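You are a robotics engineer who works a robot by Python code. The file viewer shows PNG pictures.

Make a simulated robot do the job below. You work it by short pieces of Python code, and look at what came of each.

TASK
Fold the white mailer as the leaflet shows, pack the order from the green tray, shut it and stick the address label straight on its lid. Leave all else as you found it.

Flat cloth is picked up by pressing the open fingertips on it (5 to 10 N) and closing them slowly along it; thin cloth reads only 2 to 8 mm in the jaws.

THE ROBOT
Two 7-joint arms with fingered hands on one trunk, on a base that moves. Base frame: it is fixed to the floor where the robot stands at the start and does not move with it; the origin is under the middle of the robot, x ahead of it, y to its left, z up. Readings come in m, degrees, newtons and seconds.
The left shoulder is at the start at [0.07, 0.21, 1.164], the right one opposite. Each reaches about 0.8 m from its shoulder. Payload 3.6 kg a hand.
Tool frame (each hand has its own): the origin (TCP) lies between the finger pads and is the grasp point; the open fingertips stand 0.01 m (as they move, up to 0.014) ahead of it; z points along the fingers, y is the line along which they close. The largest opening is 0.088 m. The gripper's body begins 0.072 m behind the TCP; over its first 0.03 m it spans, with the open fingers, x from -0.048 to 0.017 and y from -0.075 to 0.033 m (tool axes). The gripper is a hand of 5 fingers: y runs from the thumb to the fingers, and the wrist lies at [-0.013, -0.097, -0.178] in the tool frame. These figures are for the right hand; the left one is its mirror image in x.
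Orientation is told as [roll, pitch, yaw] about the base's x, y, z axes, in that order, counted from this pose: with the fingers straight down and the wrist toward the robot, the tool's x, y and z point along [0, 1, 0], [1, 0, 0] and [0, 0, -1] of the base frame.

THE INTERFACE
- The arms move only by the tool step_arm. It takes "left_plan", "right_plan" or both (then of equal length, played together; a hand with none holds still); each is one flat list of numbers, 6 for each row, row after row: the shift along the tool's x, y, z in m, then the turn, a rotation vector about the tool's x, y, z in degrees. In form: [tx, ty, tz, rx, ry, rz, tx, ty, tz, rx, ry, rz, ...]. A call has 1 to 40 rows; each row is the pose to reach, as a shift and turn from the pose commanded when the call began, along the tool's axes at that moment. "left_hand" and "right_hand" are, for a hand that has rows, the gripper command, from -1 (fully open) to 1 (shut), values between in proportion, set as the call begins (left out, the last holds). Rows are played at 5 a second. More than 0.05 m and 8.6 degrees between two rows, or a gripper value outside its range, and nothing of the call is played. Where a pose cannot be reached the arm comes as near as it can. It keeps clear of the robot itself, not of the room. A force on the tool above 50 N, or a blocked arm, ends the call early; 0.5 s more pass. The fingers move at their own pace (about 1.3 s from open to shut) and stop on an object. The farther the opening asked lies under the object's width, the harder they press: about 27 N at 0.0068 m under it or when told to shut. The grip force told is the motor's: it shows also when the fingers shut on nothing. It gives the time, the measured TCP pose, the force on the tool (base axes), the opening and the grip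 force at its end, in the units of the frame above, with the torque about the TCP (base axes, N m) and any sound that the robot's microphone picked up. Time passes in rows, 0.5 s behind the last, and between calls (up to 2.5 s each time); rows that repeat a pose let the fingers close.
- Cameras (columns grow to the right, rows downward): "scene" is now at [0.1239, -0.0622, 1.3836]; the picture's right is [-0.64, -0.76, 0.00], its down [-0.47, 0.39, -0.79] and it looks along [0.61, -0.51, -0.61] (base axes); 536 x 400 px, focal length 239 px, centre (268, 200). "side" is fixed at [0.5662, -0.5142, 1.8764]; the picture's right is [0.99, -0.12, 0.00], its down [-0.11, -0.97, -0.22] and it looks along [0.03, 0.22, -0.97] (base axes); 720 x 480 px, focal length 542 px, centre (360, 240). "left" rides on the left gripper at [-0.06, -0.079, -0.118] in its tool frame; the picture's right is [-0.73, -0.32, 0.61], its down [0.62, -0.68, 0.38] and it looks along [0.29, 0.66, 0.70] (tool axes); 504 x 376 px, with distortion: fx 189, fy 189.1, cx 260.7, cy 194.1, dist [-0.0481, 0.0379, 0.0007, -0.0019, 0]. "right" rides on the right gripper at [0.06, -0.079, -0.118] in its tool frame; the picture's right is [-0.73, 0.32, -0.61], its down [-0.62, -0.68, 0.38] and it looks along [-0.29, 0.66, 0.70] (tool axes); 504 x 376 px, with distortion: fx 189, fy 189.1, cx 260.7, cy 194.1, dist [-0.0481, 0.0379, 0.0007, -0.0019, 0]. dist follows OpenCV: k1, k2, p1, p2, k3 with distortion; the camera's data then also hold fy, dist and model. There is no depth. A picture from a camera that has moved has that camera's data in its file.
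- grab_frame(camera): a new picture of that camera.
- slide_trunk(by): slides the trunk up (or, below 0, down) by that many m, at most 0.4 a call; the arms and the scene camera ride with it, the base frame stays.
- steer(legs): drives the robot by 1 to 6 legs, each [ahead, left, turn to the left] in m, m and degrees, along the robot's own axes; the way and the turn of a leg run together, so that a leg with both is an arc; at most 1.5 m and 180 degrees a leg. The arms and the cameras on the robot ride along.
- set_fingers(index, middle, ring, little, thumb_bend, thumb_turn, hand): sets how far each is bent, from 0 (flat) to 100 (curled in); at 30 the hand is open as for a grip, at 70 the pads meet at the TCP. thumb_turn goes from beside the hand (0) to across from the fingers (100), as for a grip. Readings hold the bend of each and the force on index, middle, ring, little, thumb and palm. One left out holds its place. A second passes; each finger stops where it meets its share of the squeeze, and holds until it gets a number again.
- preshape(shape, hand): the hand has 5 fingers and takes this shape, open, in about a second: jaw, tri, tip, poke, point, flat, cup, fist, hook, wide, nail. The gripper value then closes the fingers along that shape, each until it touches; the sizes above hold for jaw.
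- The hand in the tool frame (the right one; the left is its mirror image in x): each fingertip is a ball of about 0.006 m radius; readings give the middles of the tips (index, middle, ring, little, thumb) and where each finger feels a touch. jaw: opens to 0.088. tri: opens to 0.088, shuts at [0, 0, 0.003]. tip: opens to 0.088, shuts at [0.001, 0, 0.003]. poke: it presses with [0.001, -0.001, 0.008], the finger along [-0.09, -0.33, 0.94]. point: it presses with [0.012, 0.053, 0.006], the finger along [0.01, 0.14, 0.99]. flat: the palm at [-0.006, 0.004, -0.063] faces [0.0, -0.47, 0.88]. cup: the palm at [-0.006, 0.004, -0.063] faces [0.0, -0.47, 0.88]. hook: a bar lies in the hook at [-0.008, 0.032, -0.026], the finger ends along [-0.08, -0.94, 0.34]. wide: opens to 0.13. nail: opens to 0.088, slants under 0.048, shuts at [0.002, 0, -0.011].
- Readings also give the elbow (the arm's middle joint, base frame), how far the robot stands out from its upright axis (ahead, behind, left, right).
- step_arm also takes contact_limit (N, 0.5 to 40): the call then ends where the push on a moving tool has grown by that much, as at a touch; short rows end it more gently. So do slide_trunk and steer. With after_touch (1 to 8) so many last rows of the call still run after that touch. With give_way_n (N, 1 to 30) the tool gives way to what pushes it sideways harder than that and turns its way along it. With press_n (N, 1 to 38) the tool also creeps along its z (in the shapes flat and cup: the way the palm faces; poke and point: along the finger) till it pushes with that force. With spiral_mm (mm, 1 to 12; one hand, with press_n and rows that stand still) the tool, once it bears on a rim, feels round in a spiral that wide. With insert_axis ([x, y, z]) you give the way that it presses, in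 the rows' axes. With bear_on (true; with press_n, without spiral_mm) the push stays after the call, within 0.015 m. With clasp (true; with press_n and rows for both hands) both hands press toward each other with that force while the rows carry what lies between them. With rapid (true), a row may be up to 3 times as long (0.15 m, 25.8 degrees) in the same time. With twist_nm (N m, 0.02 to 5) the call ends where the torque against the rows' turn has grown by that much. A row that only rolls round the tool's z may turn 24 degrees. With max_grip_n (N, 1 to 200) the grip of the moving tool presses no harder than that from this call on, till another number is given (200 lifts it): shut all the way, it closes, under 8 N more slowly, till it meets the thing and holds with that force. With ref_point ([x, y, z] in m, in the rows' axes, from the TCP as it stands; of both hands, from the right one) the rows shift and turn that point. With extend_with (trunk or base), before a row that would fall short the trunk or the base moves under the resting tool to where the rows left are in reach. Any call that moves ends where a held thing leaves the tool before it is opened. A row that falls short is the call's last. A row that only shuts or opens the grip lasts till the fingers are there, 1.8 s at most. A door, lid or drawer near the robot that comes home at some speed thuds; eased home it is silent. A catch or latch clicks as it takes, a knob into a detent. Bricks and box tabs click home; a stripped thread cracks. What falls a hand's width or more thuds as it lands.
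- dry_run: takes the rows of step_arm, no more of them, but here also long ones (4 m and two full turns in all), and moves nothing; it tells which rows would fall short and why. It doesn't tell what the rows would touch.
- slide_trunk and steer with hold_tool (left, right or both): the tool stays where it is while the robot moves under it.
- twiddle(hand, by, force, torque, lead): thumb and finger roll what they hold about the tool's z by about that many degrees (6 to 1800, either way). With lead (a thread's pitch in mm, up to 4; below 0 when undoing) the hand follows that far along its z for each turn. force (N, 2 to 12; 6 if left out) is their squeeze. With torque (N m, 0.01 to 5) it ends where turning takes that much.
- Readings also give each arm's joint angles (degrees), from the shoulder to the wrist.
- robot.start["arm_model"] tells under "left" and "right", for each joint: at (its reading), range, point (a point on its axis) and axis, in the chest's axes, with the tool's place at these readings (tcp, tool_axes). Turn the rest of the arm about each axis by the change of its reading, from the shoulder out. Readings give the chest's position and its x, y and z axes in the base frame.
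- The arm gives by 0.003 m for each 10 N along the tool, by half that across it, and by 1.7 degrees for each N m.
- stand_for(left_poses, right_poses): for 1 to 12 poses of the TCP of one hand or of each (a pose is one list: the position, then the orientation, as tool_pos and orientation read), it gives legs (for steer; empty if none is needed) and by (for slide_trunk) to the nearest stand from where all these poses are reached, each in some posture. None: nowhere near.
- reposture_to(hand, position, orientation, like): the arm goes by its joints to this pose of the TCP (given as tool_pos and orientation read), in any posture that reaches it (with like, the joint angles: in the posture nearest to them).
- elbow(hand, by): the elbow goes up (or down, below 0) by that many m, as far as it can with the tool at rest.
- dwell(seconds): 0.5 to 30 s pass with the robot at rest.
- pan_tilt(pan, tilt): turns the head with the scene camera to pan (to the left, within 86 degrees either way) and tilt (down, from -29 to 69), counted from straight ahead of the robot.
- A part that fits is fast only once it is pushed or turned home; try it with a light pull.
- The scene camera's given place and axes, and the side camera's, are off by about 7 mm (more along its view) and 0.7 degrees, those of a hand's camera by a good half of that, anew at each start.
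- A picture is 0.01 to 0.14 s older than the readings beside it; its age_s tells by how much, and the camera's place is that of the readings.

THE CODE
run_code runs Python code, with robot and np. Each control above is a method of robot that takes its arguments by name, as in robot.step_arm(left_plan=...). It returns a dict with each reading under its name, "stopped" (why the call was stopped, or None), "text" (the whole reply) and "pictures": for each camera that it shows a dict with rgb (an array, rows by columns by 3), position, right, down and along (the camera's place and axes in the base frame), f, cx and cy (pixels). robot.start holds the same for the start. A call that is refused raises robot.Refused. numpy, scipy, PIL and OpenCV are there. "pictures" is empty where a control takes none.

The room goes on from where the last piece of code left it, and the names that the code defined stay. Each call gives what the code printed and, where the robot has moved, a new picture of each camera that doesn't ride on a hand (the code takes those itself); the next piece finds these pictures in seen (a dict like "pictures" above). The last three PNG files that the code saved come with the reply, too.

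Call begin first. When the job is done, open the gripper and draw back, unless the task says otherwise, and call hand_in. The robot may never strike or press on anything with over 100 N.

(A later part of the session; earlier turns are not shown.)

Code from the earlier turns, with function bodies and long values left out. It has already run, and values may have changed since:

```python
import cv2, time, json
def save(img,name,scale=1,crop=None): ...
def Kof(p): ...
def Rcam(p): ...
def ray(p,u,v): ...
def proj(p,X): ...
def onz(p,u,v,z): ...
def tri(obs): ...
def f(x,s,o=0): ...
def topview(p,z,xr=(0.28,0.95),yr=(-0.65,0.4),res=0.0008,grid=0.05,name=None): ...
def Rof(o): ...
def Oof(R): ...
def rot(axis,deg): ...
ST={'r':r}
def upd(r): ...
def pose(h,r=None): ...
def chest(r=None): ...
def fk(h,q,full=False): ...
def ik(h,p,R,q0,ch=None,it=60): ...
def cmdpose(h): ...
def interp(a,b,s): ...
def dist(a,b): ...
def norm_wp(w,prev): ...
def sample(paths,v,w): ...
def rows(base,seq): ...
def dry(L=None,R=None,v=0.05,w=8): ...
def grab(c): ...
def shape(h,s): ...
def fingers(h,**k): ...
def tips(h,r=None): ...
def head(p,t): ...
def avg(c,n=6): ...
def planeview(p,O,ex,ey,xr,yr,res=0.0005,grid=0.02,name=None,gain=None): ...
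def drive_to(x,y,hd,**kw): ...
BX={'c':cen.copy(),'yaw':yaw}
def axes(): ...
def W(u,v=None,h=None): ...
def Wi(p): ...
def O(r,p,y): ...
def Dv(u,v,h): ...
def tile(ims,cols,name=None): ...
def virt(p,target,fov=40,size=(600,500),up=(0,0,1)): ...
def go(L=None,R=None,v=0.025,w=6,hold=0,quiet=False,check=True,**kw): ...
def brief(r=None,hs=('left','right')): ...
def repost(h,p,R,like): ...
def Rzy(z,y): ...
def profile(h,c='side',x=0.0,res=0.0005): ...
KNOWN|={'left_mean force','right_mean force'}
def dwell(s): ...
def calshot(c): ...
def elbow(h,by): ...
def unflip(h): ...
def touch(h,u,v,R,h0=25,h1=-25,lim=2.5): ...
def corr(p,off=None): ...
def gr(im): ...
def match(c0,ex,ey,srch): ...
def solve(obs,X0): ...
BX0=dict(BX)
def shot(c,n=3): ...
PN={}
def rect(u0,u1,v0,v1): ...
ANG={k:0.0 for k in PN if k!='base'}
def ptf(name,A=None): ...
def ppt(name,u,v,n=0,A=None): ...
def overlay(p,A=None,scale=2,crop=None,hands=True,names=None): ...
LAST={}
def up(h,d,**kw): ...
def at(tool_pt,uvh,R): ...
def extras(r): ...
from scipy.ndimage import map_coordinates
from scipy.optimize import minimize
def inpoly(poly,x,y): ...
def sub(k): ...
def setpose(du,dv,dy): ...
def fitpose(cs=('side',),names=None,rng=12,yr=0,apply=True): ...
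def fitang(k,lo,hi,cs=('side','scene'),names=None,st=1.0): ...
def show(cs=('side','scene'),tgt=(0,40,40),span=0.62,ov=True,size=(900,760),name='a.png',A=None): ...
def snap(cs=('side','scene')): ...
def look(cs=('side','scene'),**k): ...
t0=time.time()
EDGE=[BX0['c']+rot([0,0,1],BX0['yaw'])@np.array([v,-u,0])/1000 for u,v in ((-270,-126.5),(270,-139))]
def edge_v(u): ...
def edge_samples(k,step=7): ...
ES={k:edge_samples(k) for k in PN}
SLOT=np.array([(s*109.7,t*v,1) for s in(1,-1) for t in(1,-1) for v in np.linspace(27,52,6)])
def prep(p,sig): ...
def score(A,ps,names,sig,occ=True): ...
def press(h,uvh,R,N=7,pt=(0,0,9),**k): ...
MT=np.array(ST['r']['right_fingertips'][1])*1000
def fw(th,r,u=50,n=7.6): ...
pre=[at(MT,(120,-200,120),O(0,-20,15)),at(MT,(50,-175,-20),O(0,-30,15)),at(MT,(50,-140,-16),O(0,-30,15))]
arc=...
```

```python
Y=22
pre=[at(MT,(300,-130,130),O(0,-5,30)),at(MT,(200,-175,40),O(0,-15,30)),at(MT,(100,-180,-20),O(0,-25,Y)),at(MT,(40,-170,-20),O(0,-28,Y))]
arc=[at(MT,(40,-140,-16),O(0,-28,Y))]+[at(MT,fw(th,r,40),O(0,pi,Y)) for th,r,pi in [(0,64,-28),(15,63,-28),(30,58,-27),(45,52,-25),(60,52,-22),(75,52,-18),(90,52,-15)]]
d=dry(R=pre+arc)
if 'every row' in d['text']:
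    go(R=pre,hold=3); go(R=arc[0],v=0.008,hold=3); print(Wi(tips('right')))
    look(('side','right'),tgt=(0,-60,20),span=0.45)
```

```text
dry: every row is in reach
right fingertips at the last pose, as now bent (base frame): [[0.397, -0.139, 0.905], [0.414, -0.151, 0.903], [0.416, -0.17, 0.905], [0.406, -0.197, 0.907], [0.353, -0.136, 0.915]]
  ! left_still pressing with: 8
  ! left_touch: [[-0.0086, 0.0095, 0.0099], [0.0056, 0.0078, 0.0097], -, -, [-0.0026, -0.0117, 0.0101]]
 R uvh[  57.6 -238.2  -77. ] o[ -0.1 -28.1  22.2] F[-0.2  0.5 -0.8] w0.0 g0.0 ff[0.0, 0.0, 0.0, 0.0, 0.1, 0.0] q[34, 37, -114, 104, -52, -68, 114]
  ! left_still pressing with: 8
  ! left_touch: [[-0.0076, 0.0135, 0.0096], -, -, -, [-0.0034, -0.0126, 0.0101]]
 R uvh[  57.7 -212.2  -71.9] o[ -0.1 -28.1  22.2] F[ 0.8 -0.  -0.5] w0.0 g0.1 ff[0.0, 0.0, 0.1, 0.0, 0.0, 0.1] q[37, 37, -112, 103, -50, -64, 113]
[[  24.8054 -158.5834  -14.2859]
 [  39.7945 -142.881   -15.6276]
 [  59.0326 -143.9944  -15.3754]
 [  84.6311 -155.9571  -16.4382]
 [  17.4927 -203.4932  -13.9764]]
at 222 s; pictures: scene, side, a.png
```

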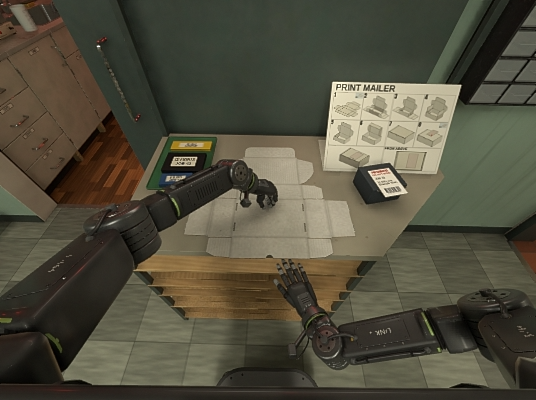

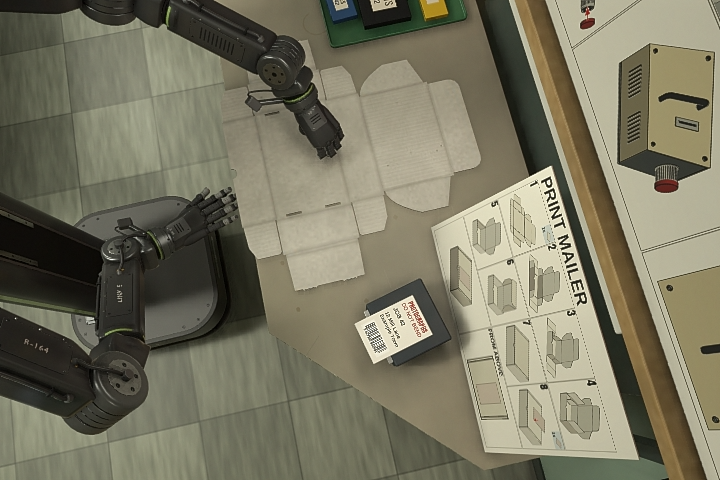

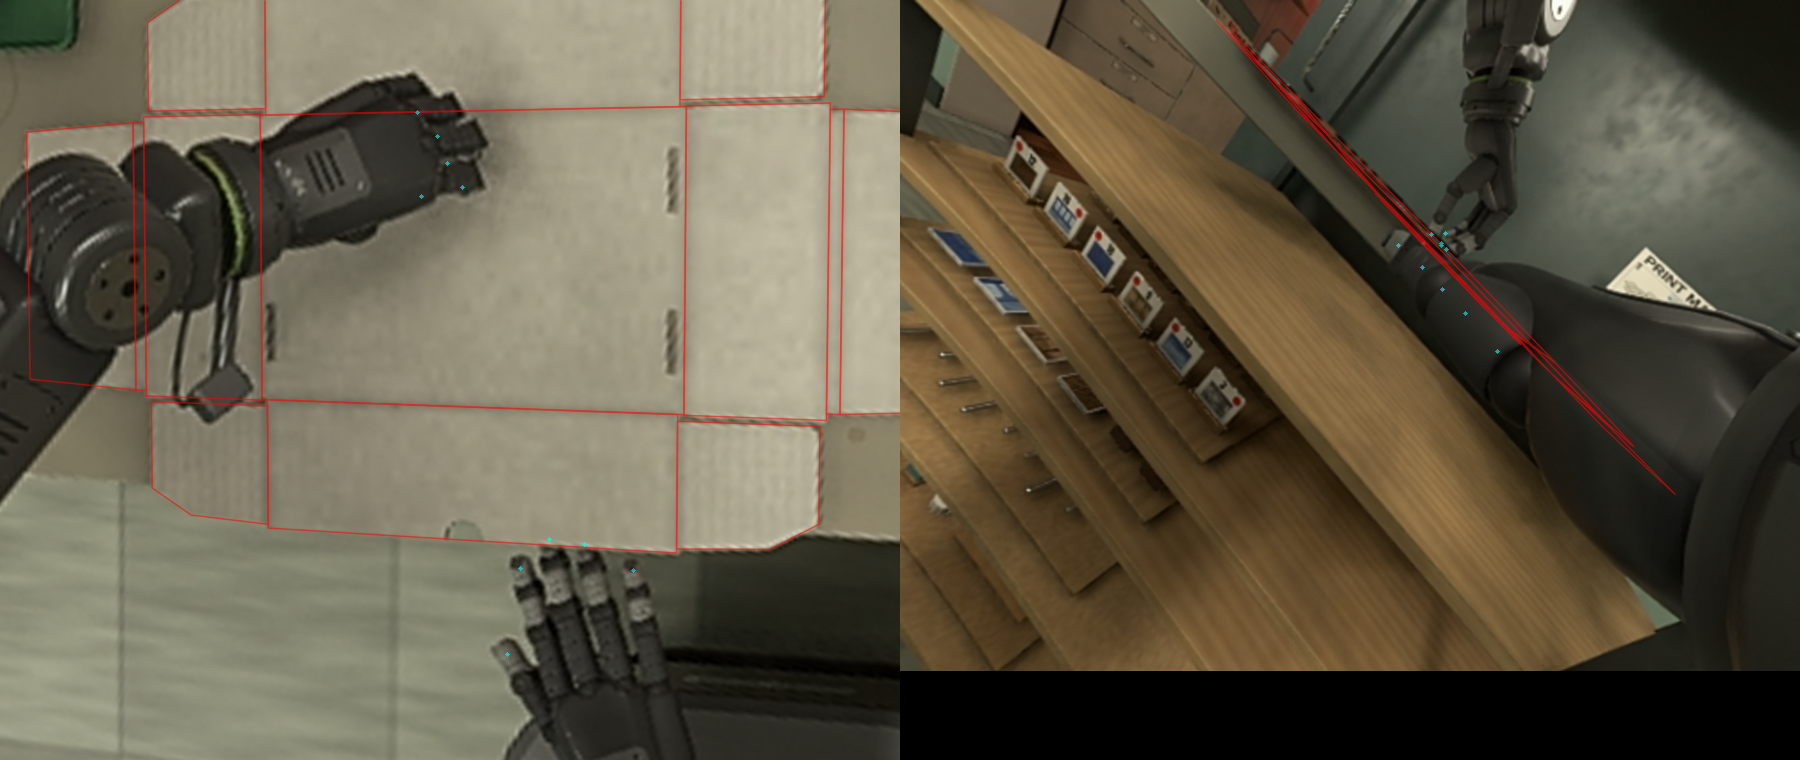

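```python
def extras(r):
    for l in r['text'].split('\n'):
        k=l.split(':')[0]
        if k not in KNOWN and l.strip() and 'joints allow' not in l and not l.startswith('stopped in row') and 'still pressing' not in l and (VERB or '_touch' not in k): print('  !',l)
VERB=False
for i in range(4):
    r=dwell(0.5); print(Wi(pose('right')[0]),Wi(pose('left')[0]),r['chest position'],r['right_mean force'],r['left_mean force'])
for i in range(3):
    r=upd(robot.step_arm(right_plan=[0.]*12)); print(Wi(pose('right')[0]),Wi(pose('left')[0]),r['chest position'])
print(Wi(arc[0][0]),Wi(pre[-1][0]))
```

```text
[  57.7186 -212.299   -71.8   ] [-10.912   36.3814  14.1   ] [-0.0746, -0.1719, 1.2767] [-0.18, 0.07, -0.08] [0.0, -1.64, 8.65]
[  57.5202 -212.2739  -71.9   ] [-11.3214  36.3323  14.1   ] [-0.0746, -0.1717, 1.2767] [0.25, 0.2, -0.07] [0.01, -0.95, 9.24]
[  57.421  -212.2614  -71.8   ] [-10.8003  36.468   12.9   ] [-0.0746, -0.171, 1.2757] [-0.13, 0.14, -0.21] [-1.0, 0.11, 8.42]
[  57.21   -212.3355  -71.7   ] [-10.7011  36.4555  13.7   ] [-0.0747, -0.1707, 1.2757] [-0.45, 0.09, -0.04] [-2.14, 1.22, 7.66]
[  57.2226 -212.2363  -71.7   ] [-10.9246  36.2821  13.5   ] [-0.0745, -0.1706, 1.2757]
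[  57.632  -212.1873  -71.7   ] [-10.3168  36.306   13.5   ] [-0.0747, -0.1708, 1.2757]
[  57.3218 -212.2488  -71.8   ] [-9.7705 36.6401 13.2   ] [-0.0748, -0.1705, 1.2757]
[  57.7205 -209.4867  -72.1337] [  57.7205 -239.4867  -76.1337]
at 227 s; pictures: scene, side
```

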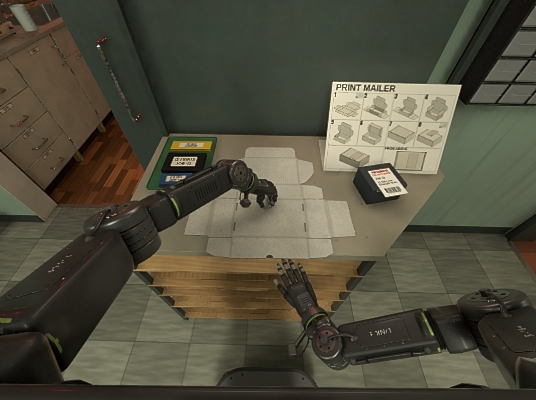

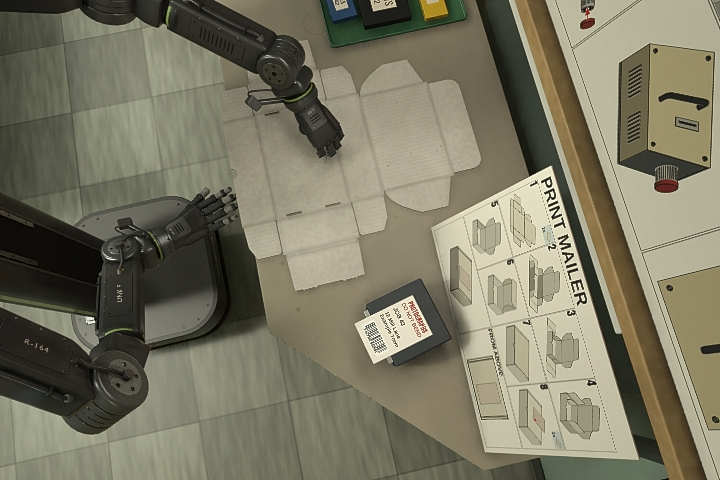

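```python
CMD={}
def meas_cmd(h):
    p,R=pose(h); F=np.array(ST['r'][h+'_ft_force'],float)
    if np.linalg.norm(F)>1.8: p=p-R@((R.T@F)*np.array([0.00015,0.00015,0.0003]))
    return p,R
def sync(h): CMD[h]=list(meas_cmd(h))+[1.0]
def cmdpose(h):
    if h not in CMD: sync(h)
    d=dist(CMD[h][:2],meas_cmd(h))
    if (d[0]>0.005 or d[1]>2.5) and np.linalg.norm(ST['r'][h+'_ft_force'])<3 or d[0]>0.012: sync(h)
    return CMD[h][0],CMD[h][1]
def kupd(h):
    if np.linalg.norm(ST['r'][h+'_ft_force'])<3:
        var=CMD[h][2]+0.02; K=var/(var+1); p,R=interp(CMD[h][:2],meas_cmd(h),K); CMD[h]=[p,R,var*(1-K)]
def go(L=None,R=None,v=0.025,w=6,hold=1,quiet=False,check=True,**kw):
    paths={}
    for h,x in (('left',L),('right',R)):
        if x is not None: paths[h]=x if isinstance(x,list) else [x]
    sq=sample(paths,v,w)
    for h in sq: sq[h]+=[sq[h][-1]]*hold
    n=len(next(iter(sq.values()))); base={h:cmdpose(h) for h in sq}
    if check:
        idx=np.unique(np.round(np.linspace(0,n-1,min(n,40))).astype(int))
        d=robot.dry_run(**{h+'_plan':rows(base[h],[sq[h][i] for i in idx]) for h in sq})
        if 'every row is in reach' not in d['text']: raise RuntimeError('dry run (%d rows): '%n+d['text'].split('\n')[0]+' | '+(d['text'].split('\n')[1] if 'fall short' in d['text'].split('\n')[1] else ''))
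    for i in range(0,n,40):
        args={h+'_plan':rows(base[h],sq[h][i:i+40]) for h in sq}
        r=upd(robot.step_arm(**args,**kw)); extras(r)
        if r['stopped']: print('  STOPPED (%d rows):'%n,r['stopped'][:110]); break
        base={h:sq[h][min(i+39,n-1)] for h in sq}
    bad=r['stopped'] or 'out of reach' in r['text'] or 'press_n' in kw or 'give_way_n' in kw
    for h in sq:
        d=dist(pose(h),sq[h][-1])
        if not bad and (d[0]>0.005 or d[1]>2.5): print('  OFF',h,np.round(d,4))
        if bad: sync(h)
        else: CMD[h]=[sq[h][-1][0],sq[h][-1][1],CMD[h][2]]; kupd(h)
    if not quiet: brief(r,list(sq))
    return r
def repost(h,p,R,like):
    r=upd(robot.reposture_to(hand=h,position=[float(x) for x in p],orientation=[float(x) for x in Oof(R)],like=[float(x) for x in like])); extras(r); print(r['stopped']); sync(h); brief(r,[h]); return r
def drive_to(x,y,hd,**kw):
    X,Y,H=ST['r']['robot x, y, heading']; d=rot([0,0,1],-H)@np.array([x-X,y-Y,0])
    legs=[]
    if np.linalg.norm(d)>0.002: legs.append([float(d[0]),float(d[1]),0])
    if abs(hd-H)>0.7: legs.append([0,0,float(hd-H)])
    r=upd(robot.steer(legs=legs,**kw)); extras(r); print(r['stopped'],r['robot x, y, heading'],r['chest position']); sync('left'); sync('right'); return r
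def trunk(by,**kw):
    r=upd(robot.slide_trunk(by=by,**kw)); extras(r); sync('left'); sync('right'); print('chest',r['chest position']); return r
def mF(h): return np.round(np.array(ST['r'].get(h+'_mean force',ST['r'][h+'_ft_force']))@axes(),2)
sync('right')
go(R=at(MT,(40,-139,-14),O(0,-28,Y)),v=0.004,hold=2); print(Wi(tips('right'))[1])
for k in (2,3,4):
    go(R=arc[k-1:k+1] if k==2 else arc[k],v=0.005,hold=6,quiet=True); print(Wi(tips('right'))[1],mF('right'),ST['r']['right_finger forces'])
snap(); fitang('front',0,90); show(tgt=(0,-60,20),span=0.5)
```

```text
R uvh[  57.5 -207.8  -70. ] o[  0.1 -27.8  21.6] F[ 0.1 -0.4 -0.9] w0.0 g0.1 ff[0.0, 0.0, 0.1, 0.1, 0.1, 0.0] q[37, 37, -112, 104, -49, -64, 113]
[  40.2061 -138.0221  -14.1296]
[  37.9975 -136.0723    6.0199] [ 0.57 -0.18 -2.12] [0.0, 0.3, 1.7, 0.1, 0.1, 0.0]
[  38.2137 -129.1649   22.9392] [ 0.6  -2.71 -2.35] [0.0, 1.1, 1.8, 0.0, 0.0, 0.0]
[  39.36   -116.8716   30.0712] [-0.33 -1.65 -2.92] [0.0, 0.0, 3.0, 0.0, 0.0, 0.1]
front 35.0 score 35.9 med 23.9
at 237 s; pictures: scene, side, a.png
```

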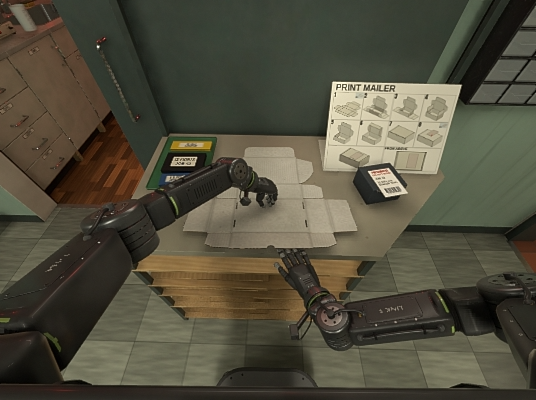

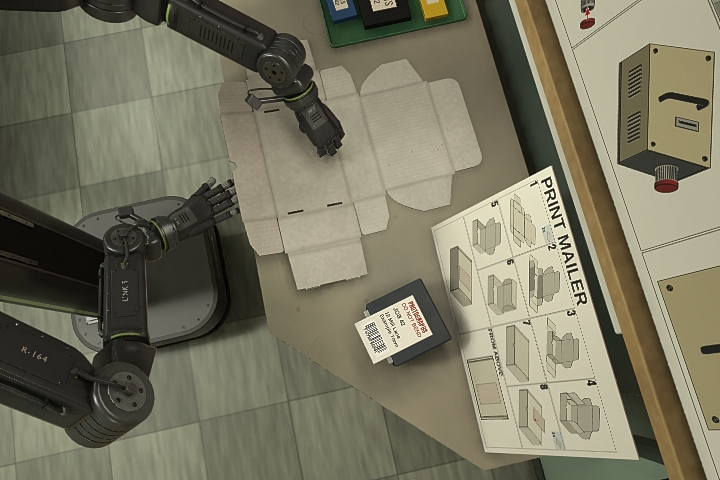

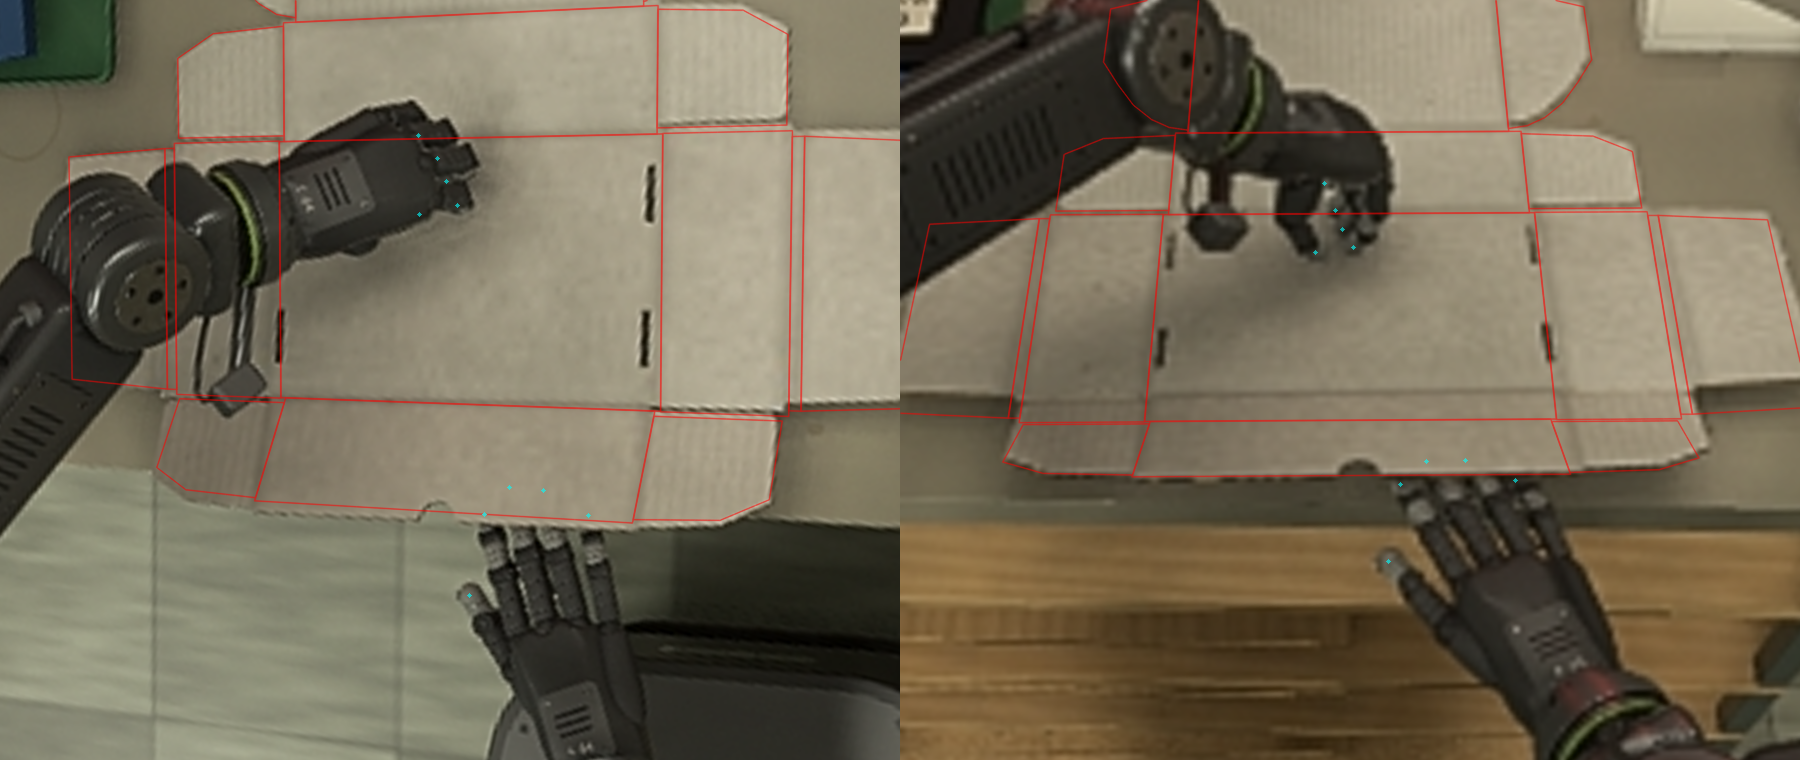

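```python
go(R=[arc[3],arc[2],at(MT,(40,-142,-2),O(0,-28,Y)),at(MT,(40,-141,-14),O(0,-28,Y))],v=0.008)
up('left',20,quiet=True)
press('left',(-20,-15,3),O(0,0,-65),N=12)
snap(); ANG['front']=5; fitpose(rng=4,names=[k for k in PN if k not in sub('front')]); fitang('front',-10,50); show(tgt=(0,-60,20),span=0.5)
```

```text
R uvh[  56.5 -210.9  -68.4] o[ -0.2 -28.   22.1] F[ 0.7 -0.6  0.1] w0.0 g0.2 ff[0.0, 0.0, 0.0, 0.1, 0.1, 0.0] q[37, 37, -112, 104, -49, -65, 112]
  STOPPED (7 rows): stopped in row 6 (left hand): the force on the tool changed by as much as was asked; the commanded pose now li
 L uvh[-18.4 -17.1  13.4] o[ -0.1  -0.1 -65.1] F[-1.2 -1.1 11.4] w9.2 g0.1 ff[2.3, 0.1, 0.0, 0.1, 8.8, 0.1] q[57, 23, -80, 71, 77, -42, -24]
pose shift [-2.8 -2.2 -0.4] score 245.8
front 3.0 score 80.0 med 31.6
at 245 s; pictures: scene, side, a.png
```

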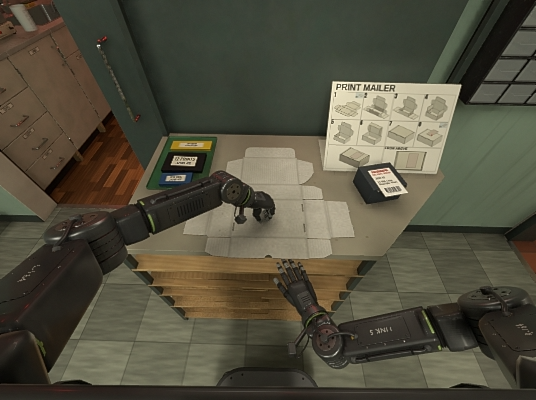

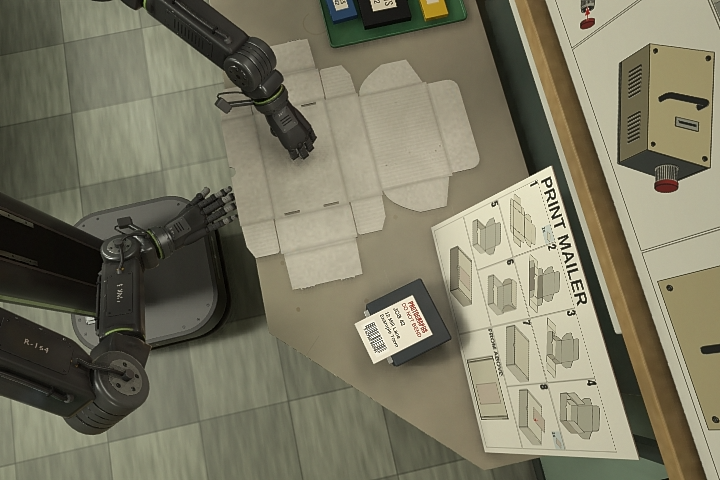

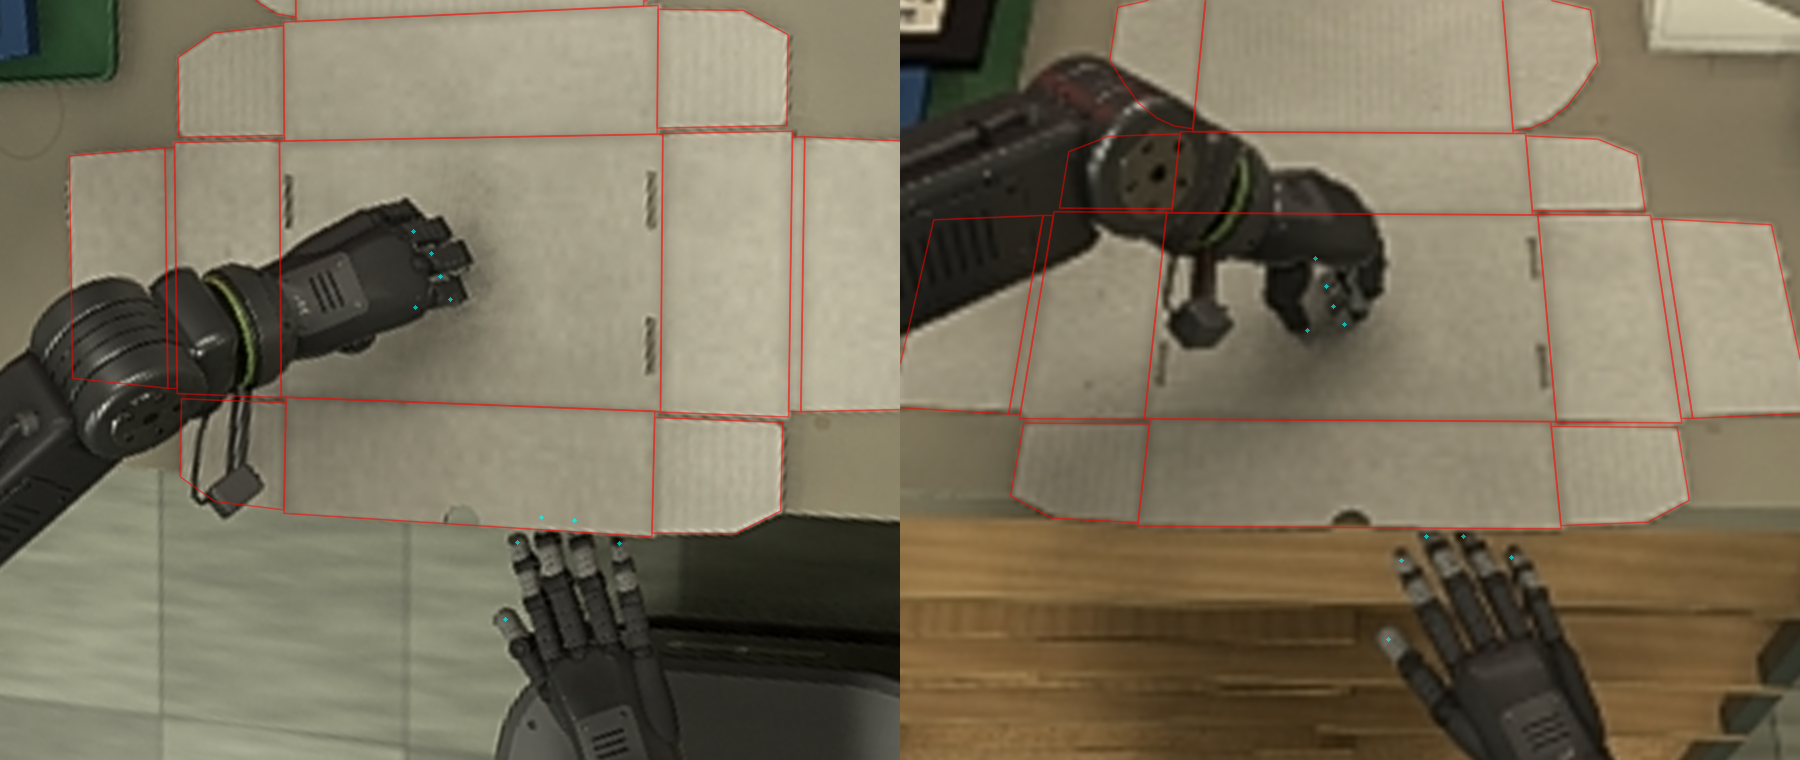

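```python
def fwp(th,r,pi,u=40): return at(MT,fw(th,r,u),O(0,pi,Y))
go(R=[at(MT,(40,-138,-12),O(0,-28,Y)),fwp(0,63,-28),fwp(15,62,-28),fwp(30,58,-27)],v=0.006,hold=5,quiet=True); print(30,mF('right'),ST['r']['right_finger forces'])
for seg in ([(45,54,-25),(60,54,-22)],[(75,54,-18),(88,54,-15),(100,54,-12)]):
    go(R=[fwp(*s) for s in seg],v=0.006,hold=6,quiet=True); print(seg[-1],mF('right'),ST['r']['right_finger forces'])
snap(); fitang('front',60,130); show(tgt=(0,-60,20),span=0.5,name='b.png')
for seg in ([(90,54,-15)],[(80,54,-18)],[(70,54,-18)],[(55,54,-22),(40,56,-25),(25,60,-25)]):
    go(R=[fwp(*s) for s in seg],v=0.006,hold=6,quiet=True); print(seg[-1],mF('right'),ST['r']['right_finger forces'])
snap(); fitang('front',20,110); show(tgt=(0,-60,20),span=0.5)
```

```text
30 [ 1.48 -2.11 -4.55] [0.0, 0.0, 5.2, 0.1, 0.0, 0.0]
(60, 54, -22) [ 0.23 -3.56 -2.93] [0.0, 0.0, 3.9, 0.0, 0.0, 0.0]
(100, 54, -12) [ 0.78 -3.09  0.05] [0.1, 0.0, 2.4, 0.0, 0.0, 0.0]
front 103.0 score 41.5 med 17.7
(90, 54, -15) [ 0.29 -2.4  -0.45] [0.1, 2.3, 0.3, 0.0, 0.0, 0.0]
(80, 54, -18) [ 0.33 -0.98 -0.01] [0.0, 0.2, 0.8, 0.0, 0.0, 0.0]
(70, 54, -18) [ 0.18 -0.59 -0.02] [0.0, 0.1, 0.4, 0.1, 0.0, 0.1]
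(25, 60, -25) [ 0.15 -0.14 -0.12] [0.0, 0.1, 0.0, 0.0, 0.0, 0.0]
front 70.0 score 40.6 med 18.5
at 265 s; pictures: scene, side, b.png, a.png
```

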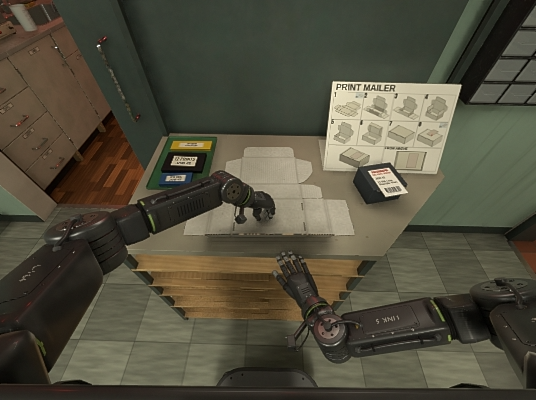

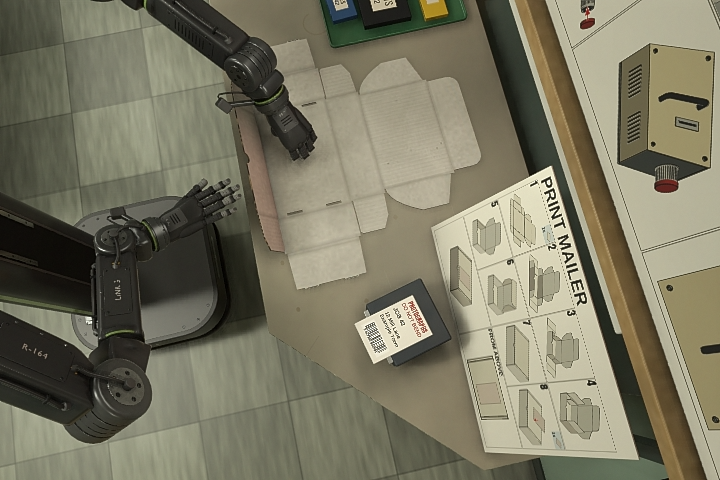

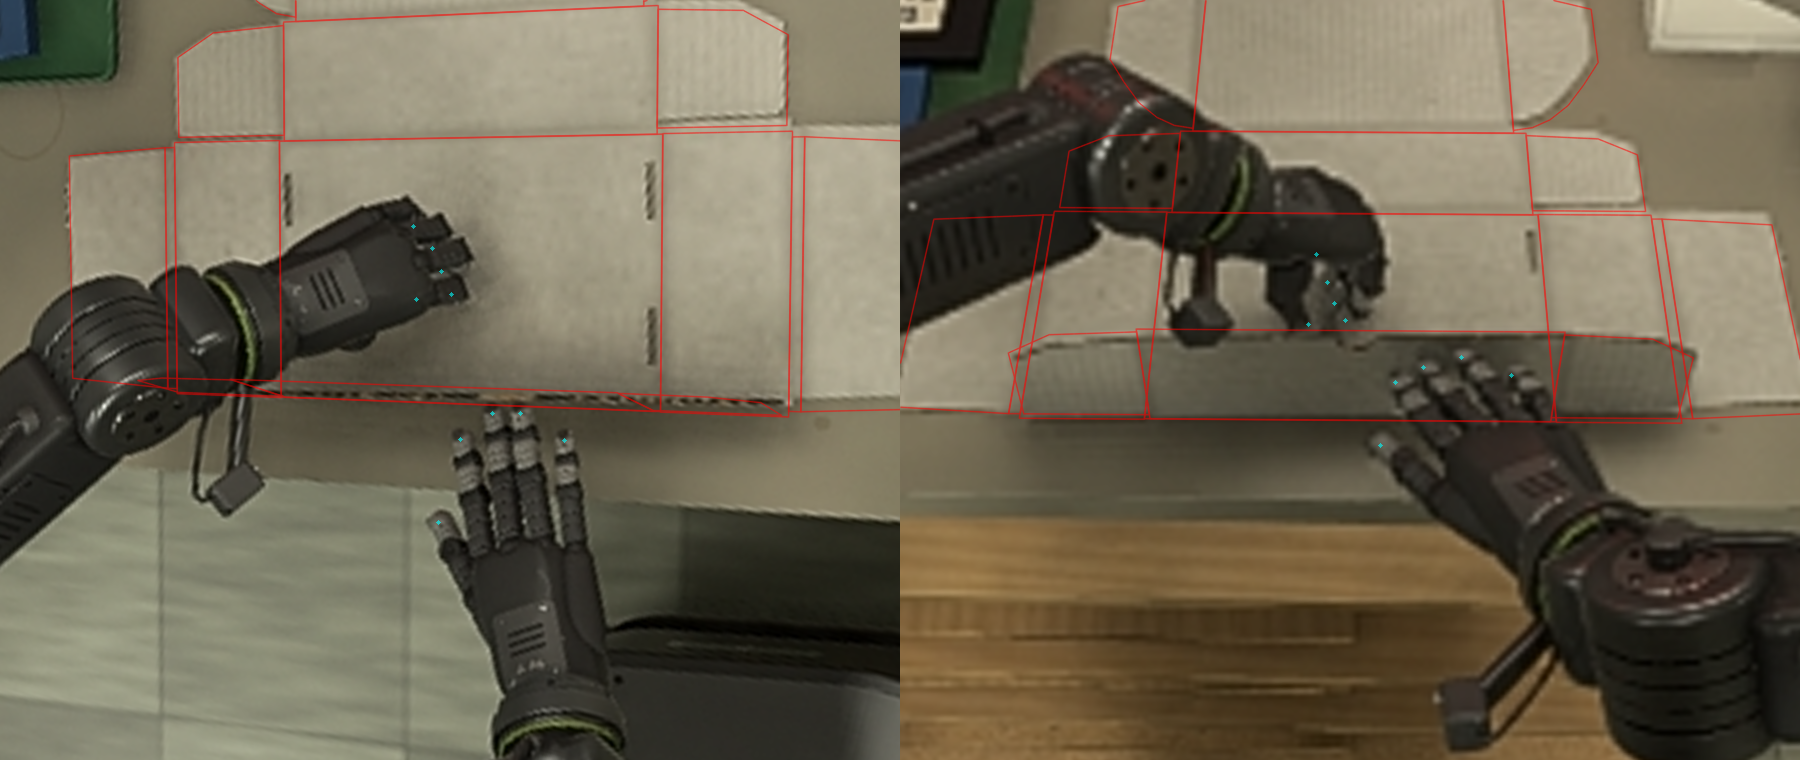

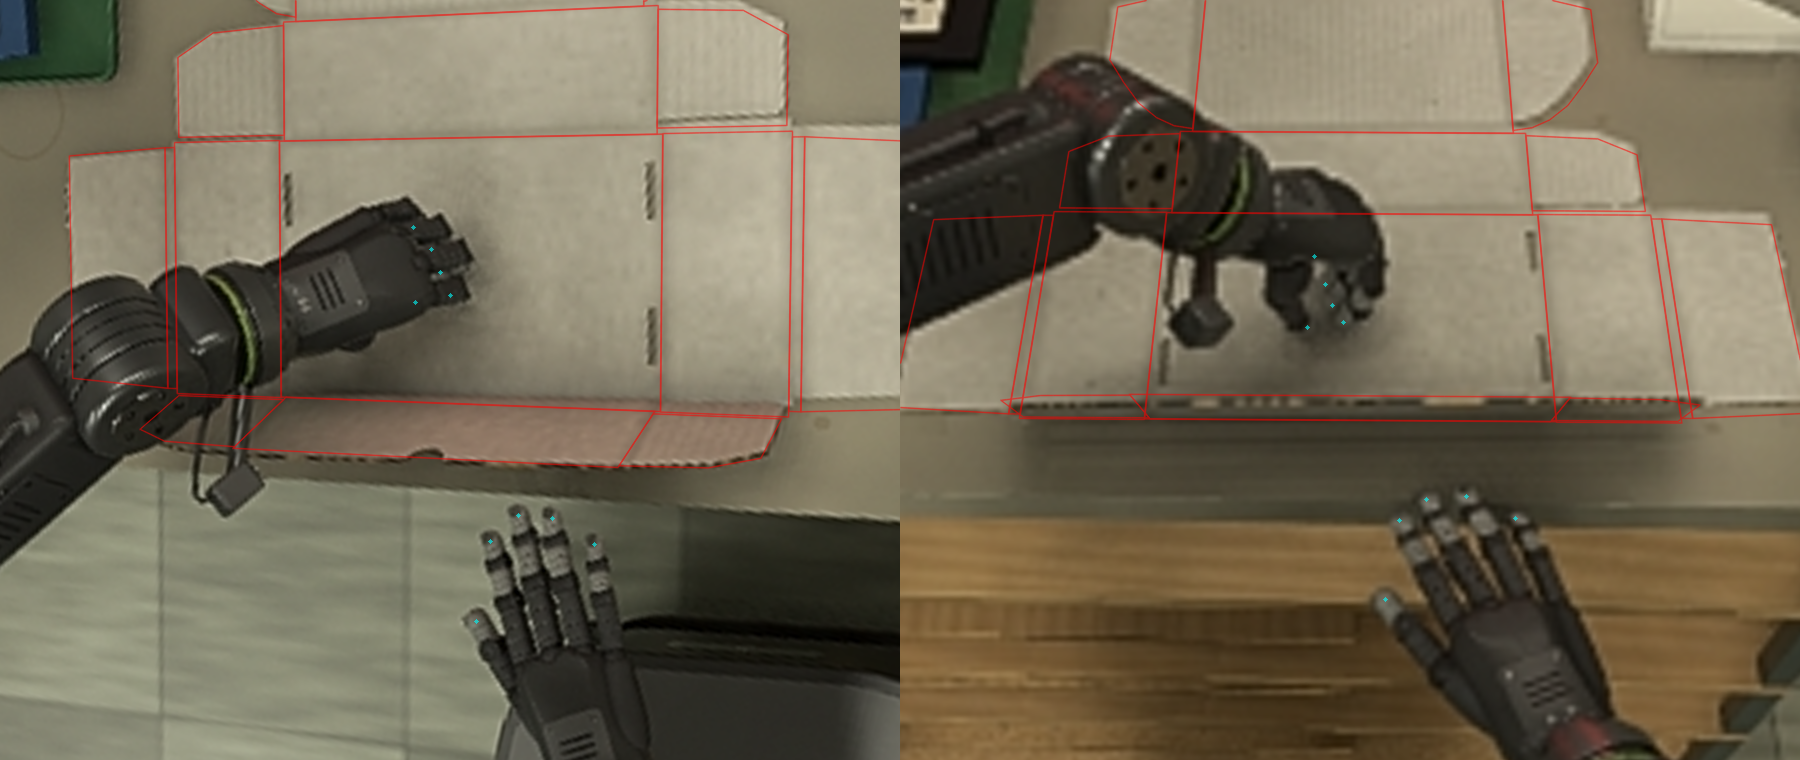

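```python
up('left',20,quiet=True)
press('left',(15,25,3),O(0,0,-65),N=12)
snap(); fitpose(rng=4,yr=3,names=[k for k in PN if k not in sub('front')]); fitang('front',50,90)
Y=15
go(R=[fwp(*s,u=22) for s in [(55,54,-20),(70,54,-18),(85,54,-15),(100,54,-10)]],v=0.008,hold=6,quiet=True); print(mF('right'),ST['r']['right_finger forces'])
go(R=[fwp(*s,u=22) for s in [(110,54,-8),(118,54,-5)]],v=0.005,hold=6,quiet=True); print(mF('right'),ST['r']['right_finger forces'])
for i in range(3): dwell(3); print(mF('right'),ST['r']['right_finger forces'])
snap(); fitpose(rng=4,names=[k for k in PN if k not in sub('front')]); fitang('front',100,140); show(tgt=(0,-60,20),span=0.5,name='b.png')
go(R=[fwp(*s,u=22) for s in [(105,54,-8),(90,54,-15),(75,54,-18),(55,58,-20)]],v=0.008,hold=6,quiet=True)
snap(); fitang('front',60,110); show(tgt=(0,-60,20),span=0.5)
```

```text
STOPPED (7 rows): stopped in row 5 (left hand): the force on the tool changed by as much as was asked; the commanded pose now li
 L uvh[14.5 25.2 13.5] o[  0.1   0.  -64.7] F[-1.2 -0.9 10.7] w10.1 g0.0 ff[0.2, 0.1, 0.0, 0.1, 10.9, 0.0] q[59, 11, -76, 53, 82, -44, -34]
pose shift [0.2 3.1 1.1] score 232.9
front 67.0 score 50.7 med 27.7
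[-0.01 -3.15 -1.02] [0.1, 3.9, 0.0, 0.0, 0.0, 0.0]
[ 0.39 -3.09  0.55] [0.0, 4.0, 0.0, 0.1, 0.1, 0.1]
[ 0.52 -2.55  0.43] [0.0, 3.2, 0.1, 0.0, 0.0, 0.0]
[-0.06 -1.86  1.77] [0.0, 3.4, 0.1, 0.0, 0.0, 0.1]
[ 0.07 -2.11  0.98] [0.0, 3.6, 0.1, 0.0, 0.0, 0.1]
pose shift [ 0.2  0.1 -0. ] score 236.6
front 122.0 score 68.7 med 52.0
front 96.0 score 64.2 med 30.5
at 289 s; pictures: scene, side, b.png, a.png
```

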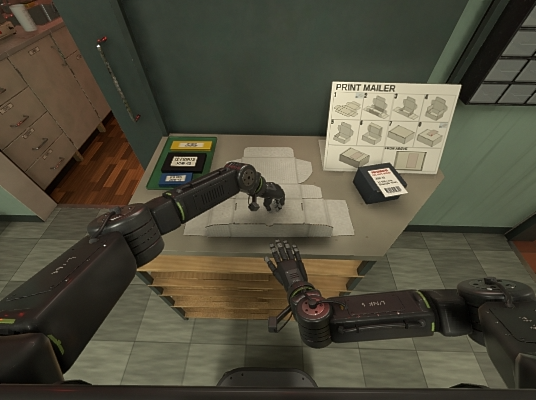

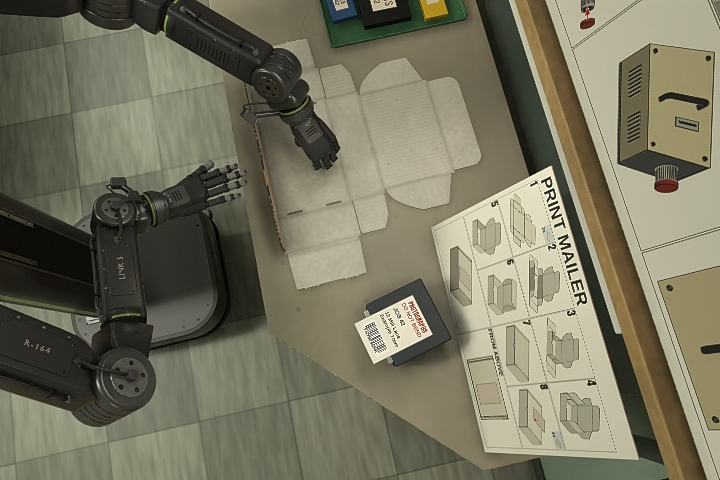

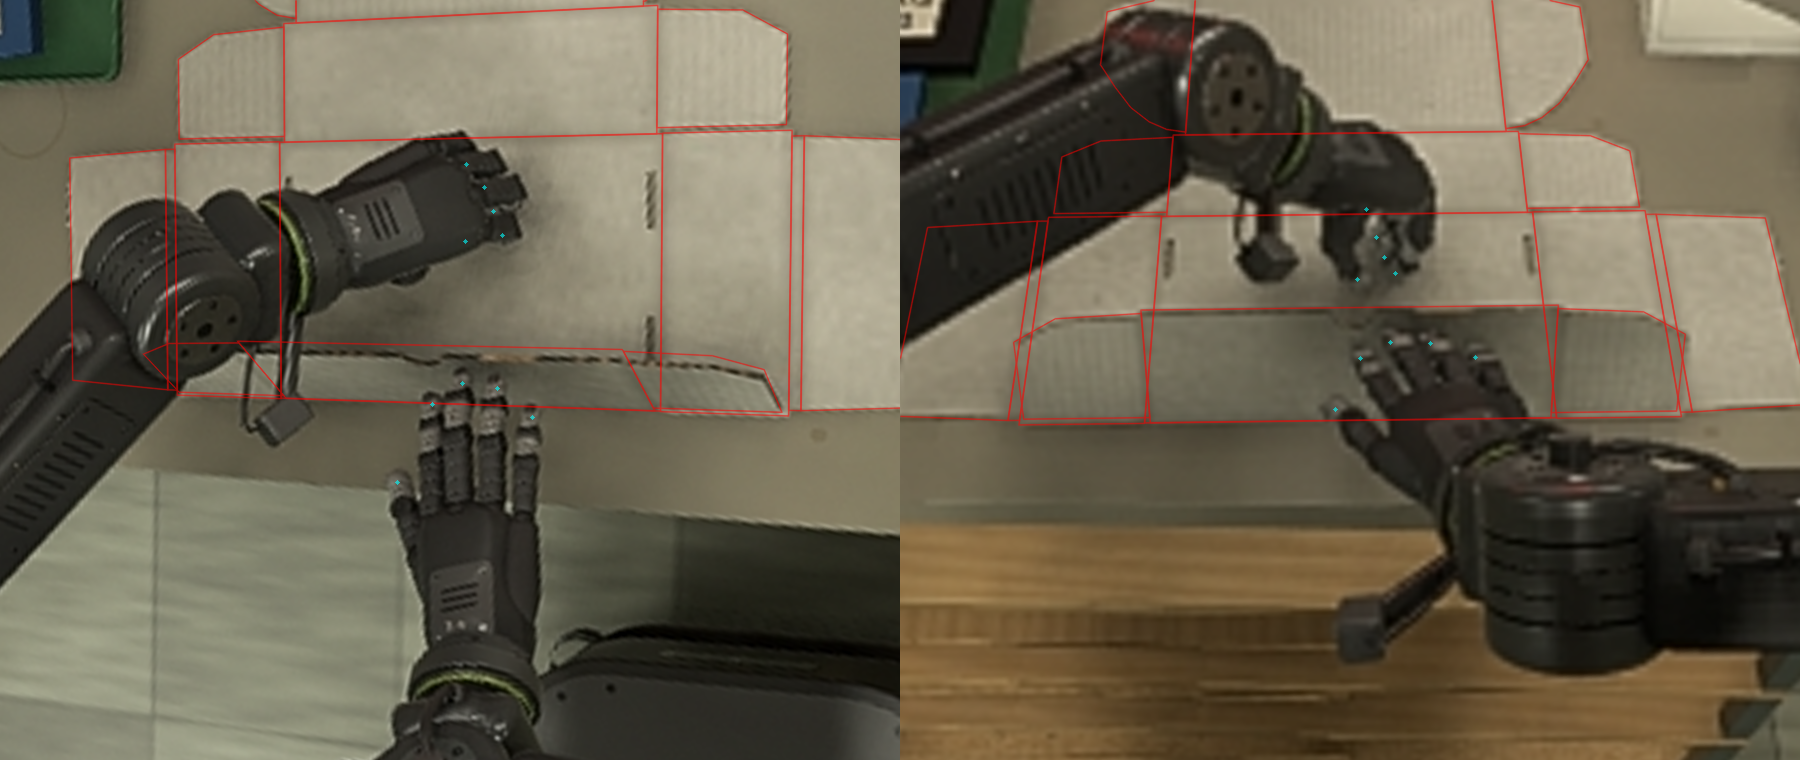

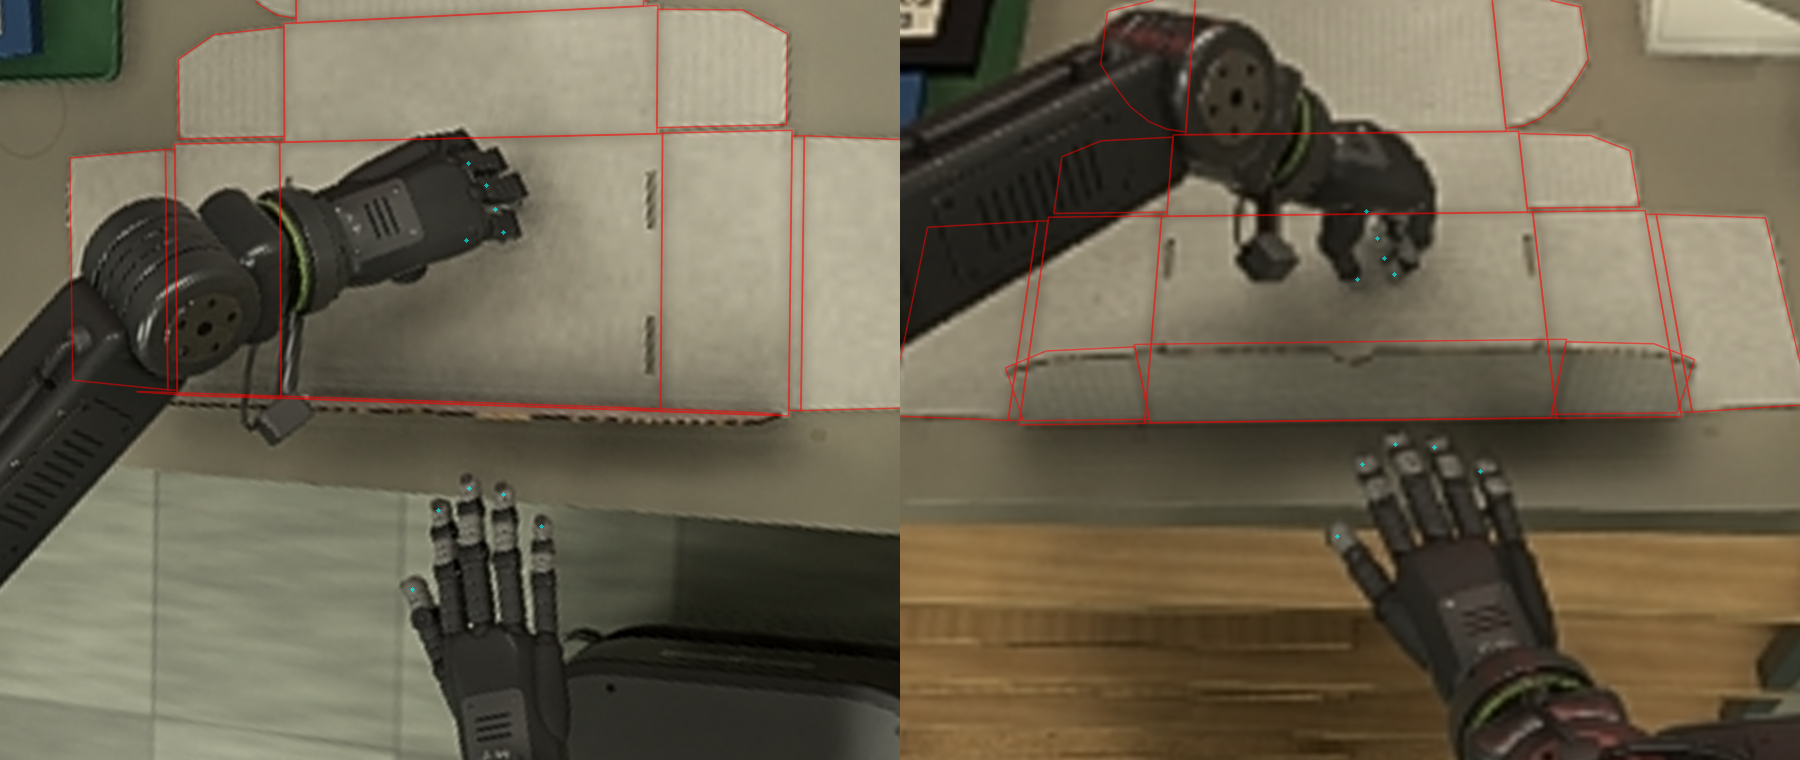

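```python
def ang_px(k,panel,p0,p1,cam,px,lo=-20,hi=200,setit=True):
    q=LAST['v'+cam]; px=np.array(px,float)
    if cam in('left','right'): px=(px+0.5)/(900/504)-0.5
    best=[]
    for a in np.arange(lo,hi,0.5):
        A=dict(ANG);A[k]=a
        pts=proj(q,[W(ppt(panel,*(np.array(p0)+(np.array(p1)-np.array(p0))*s),0,A)) for s in (0,1)])
        d=pts[1]-pts[0]; s=np.clip((px-pts[0])@d/(d@d+1e-9),0,1); best.append((np.linalg.norm(pts[0]+d*s-px),a))
    e,a=min(best); print(k,cam,a,'err px %.1f'%e)
    if setit: ANG[k]=a
    return a
ang_px('front','front',(-112,-143),(112,-143),'side',(600,422),60,120)
ang_px('front','front',(-112,-143),(112,-143),'scene',(550,347),60,120)
print(edge_v(-180),edge_v(0),edge_v(180))
up('left',110,quiet=True)
go(L=(W(-230,0,150),O(0,0,-45)),R=at(MT,(40,-130,130),O(0,5,15)))
shape('right','jaw'); dwell(1)
dry(R=[(W(0,-75,110),O(0,0,0)),(W(0,-75,28),O(0,0,0)),(W(0,-150,28),O(0,0,0))])
```

```text
front side 89.0 err px 0.5
front scene 92.0 err px 0.4
-121.95211873561723 -127.60772254890128 -133.26332636218532
 L uvh[-230.3    0.1  148.2] o[ -0.1   0.  -45. ] F[ 0.2 -0.4 -0.7] w9.4 g0.0 ff[0.0, 0.0, 0.0, 0.1, 0.0, 0.1] q[63, 55, -70, 92, 82, -51, -13]
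 R uvh[  53.5 -219.6  121.1] o[-0.2  4.9 14.9] F[ 0.8 -0.3 -0.4] w0.0 g0.2 ff[0.0, 0.1, 0.0, 0.0, 0.1, 0.1] q[89, 33, -118, 139, 34, -77, 103]
dry: every row is in reach
right fingertips at the last pose, as now bent (base frame): [[0.392, -0.11, 0.876], [0.395, -0.123, 0.875], [0.397, -0.137, 0.878], [0.395, -0.15, 0.894], [0.293, -0.128, 0.877]]
at 296 s; pictures: scene, side
```

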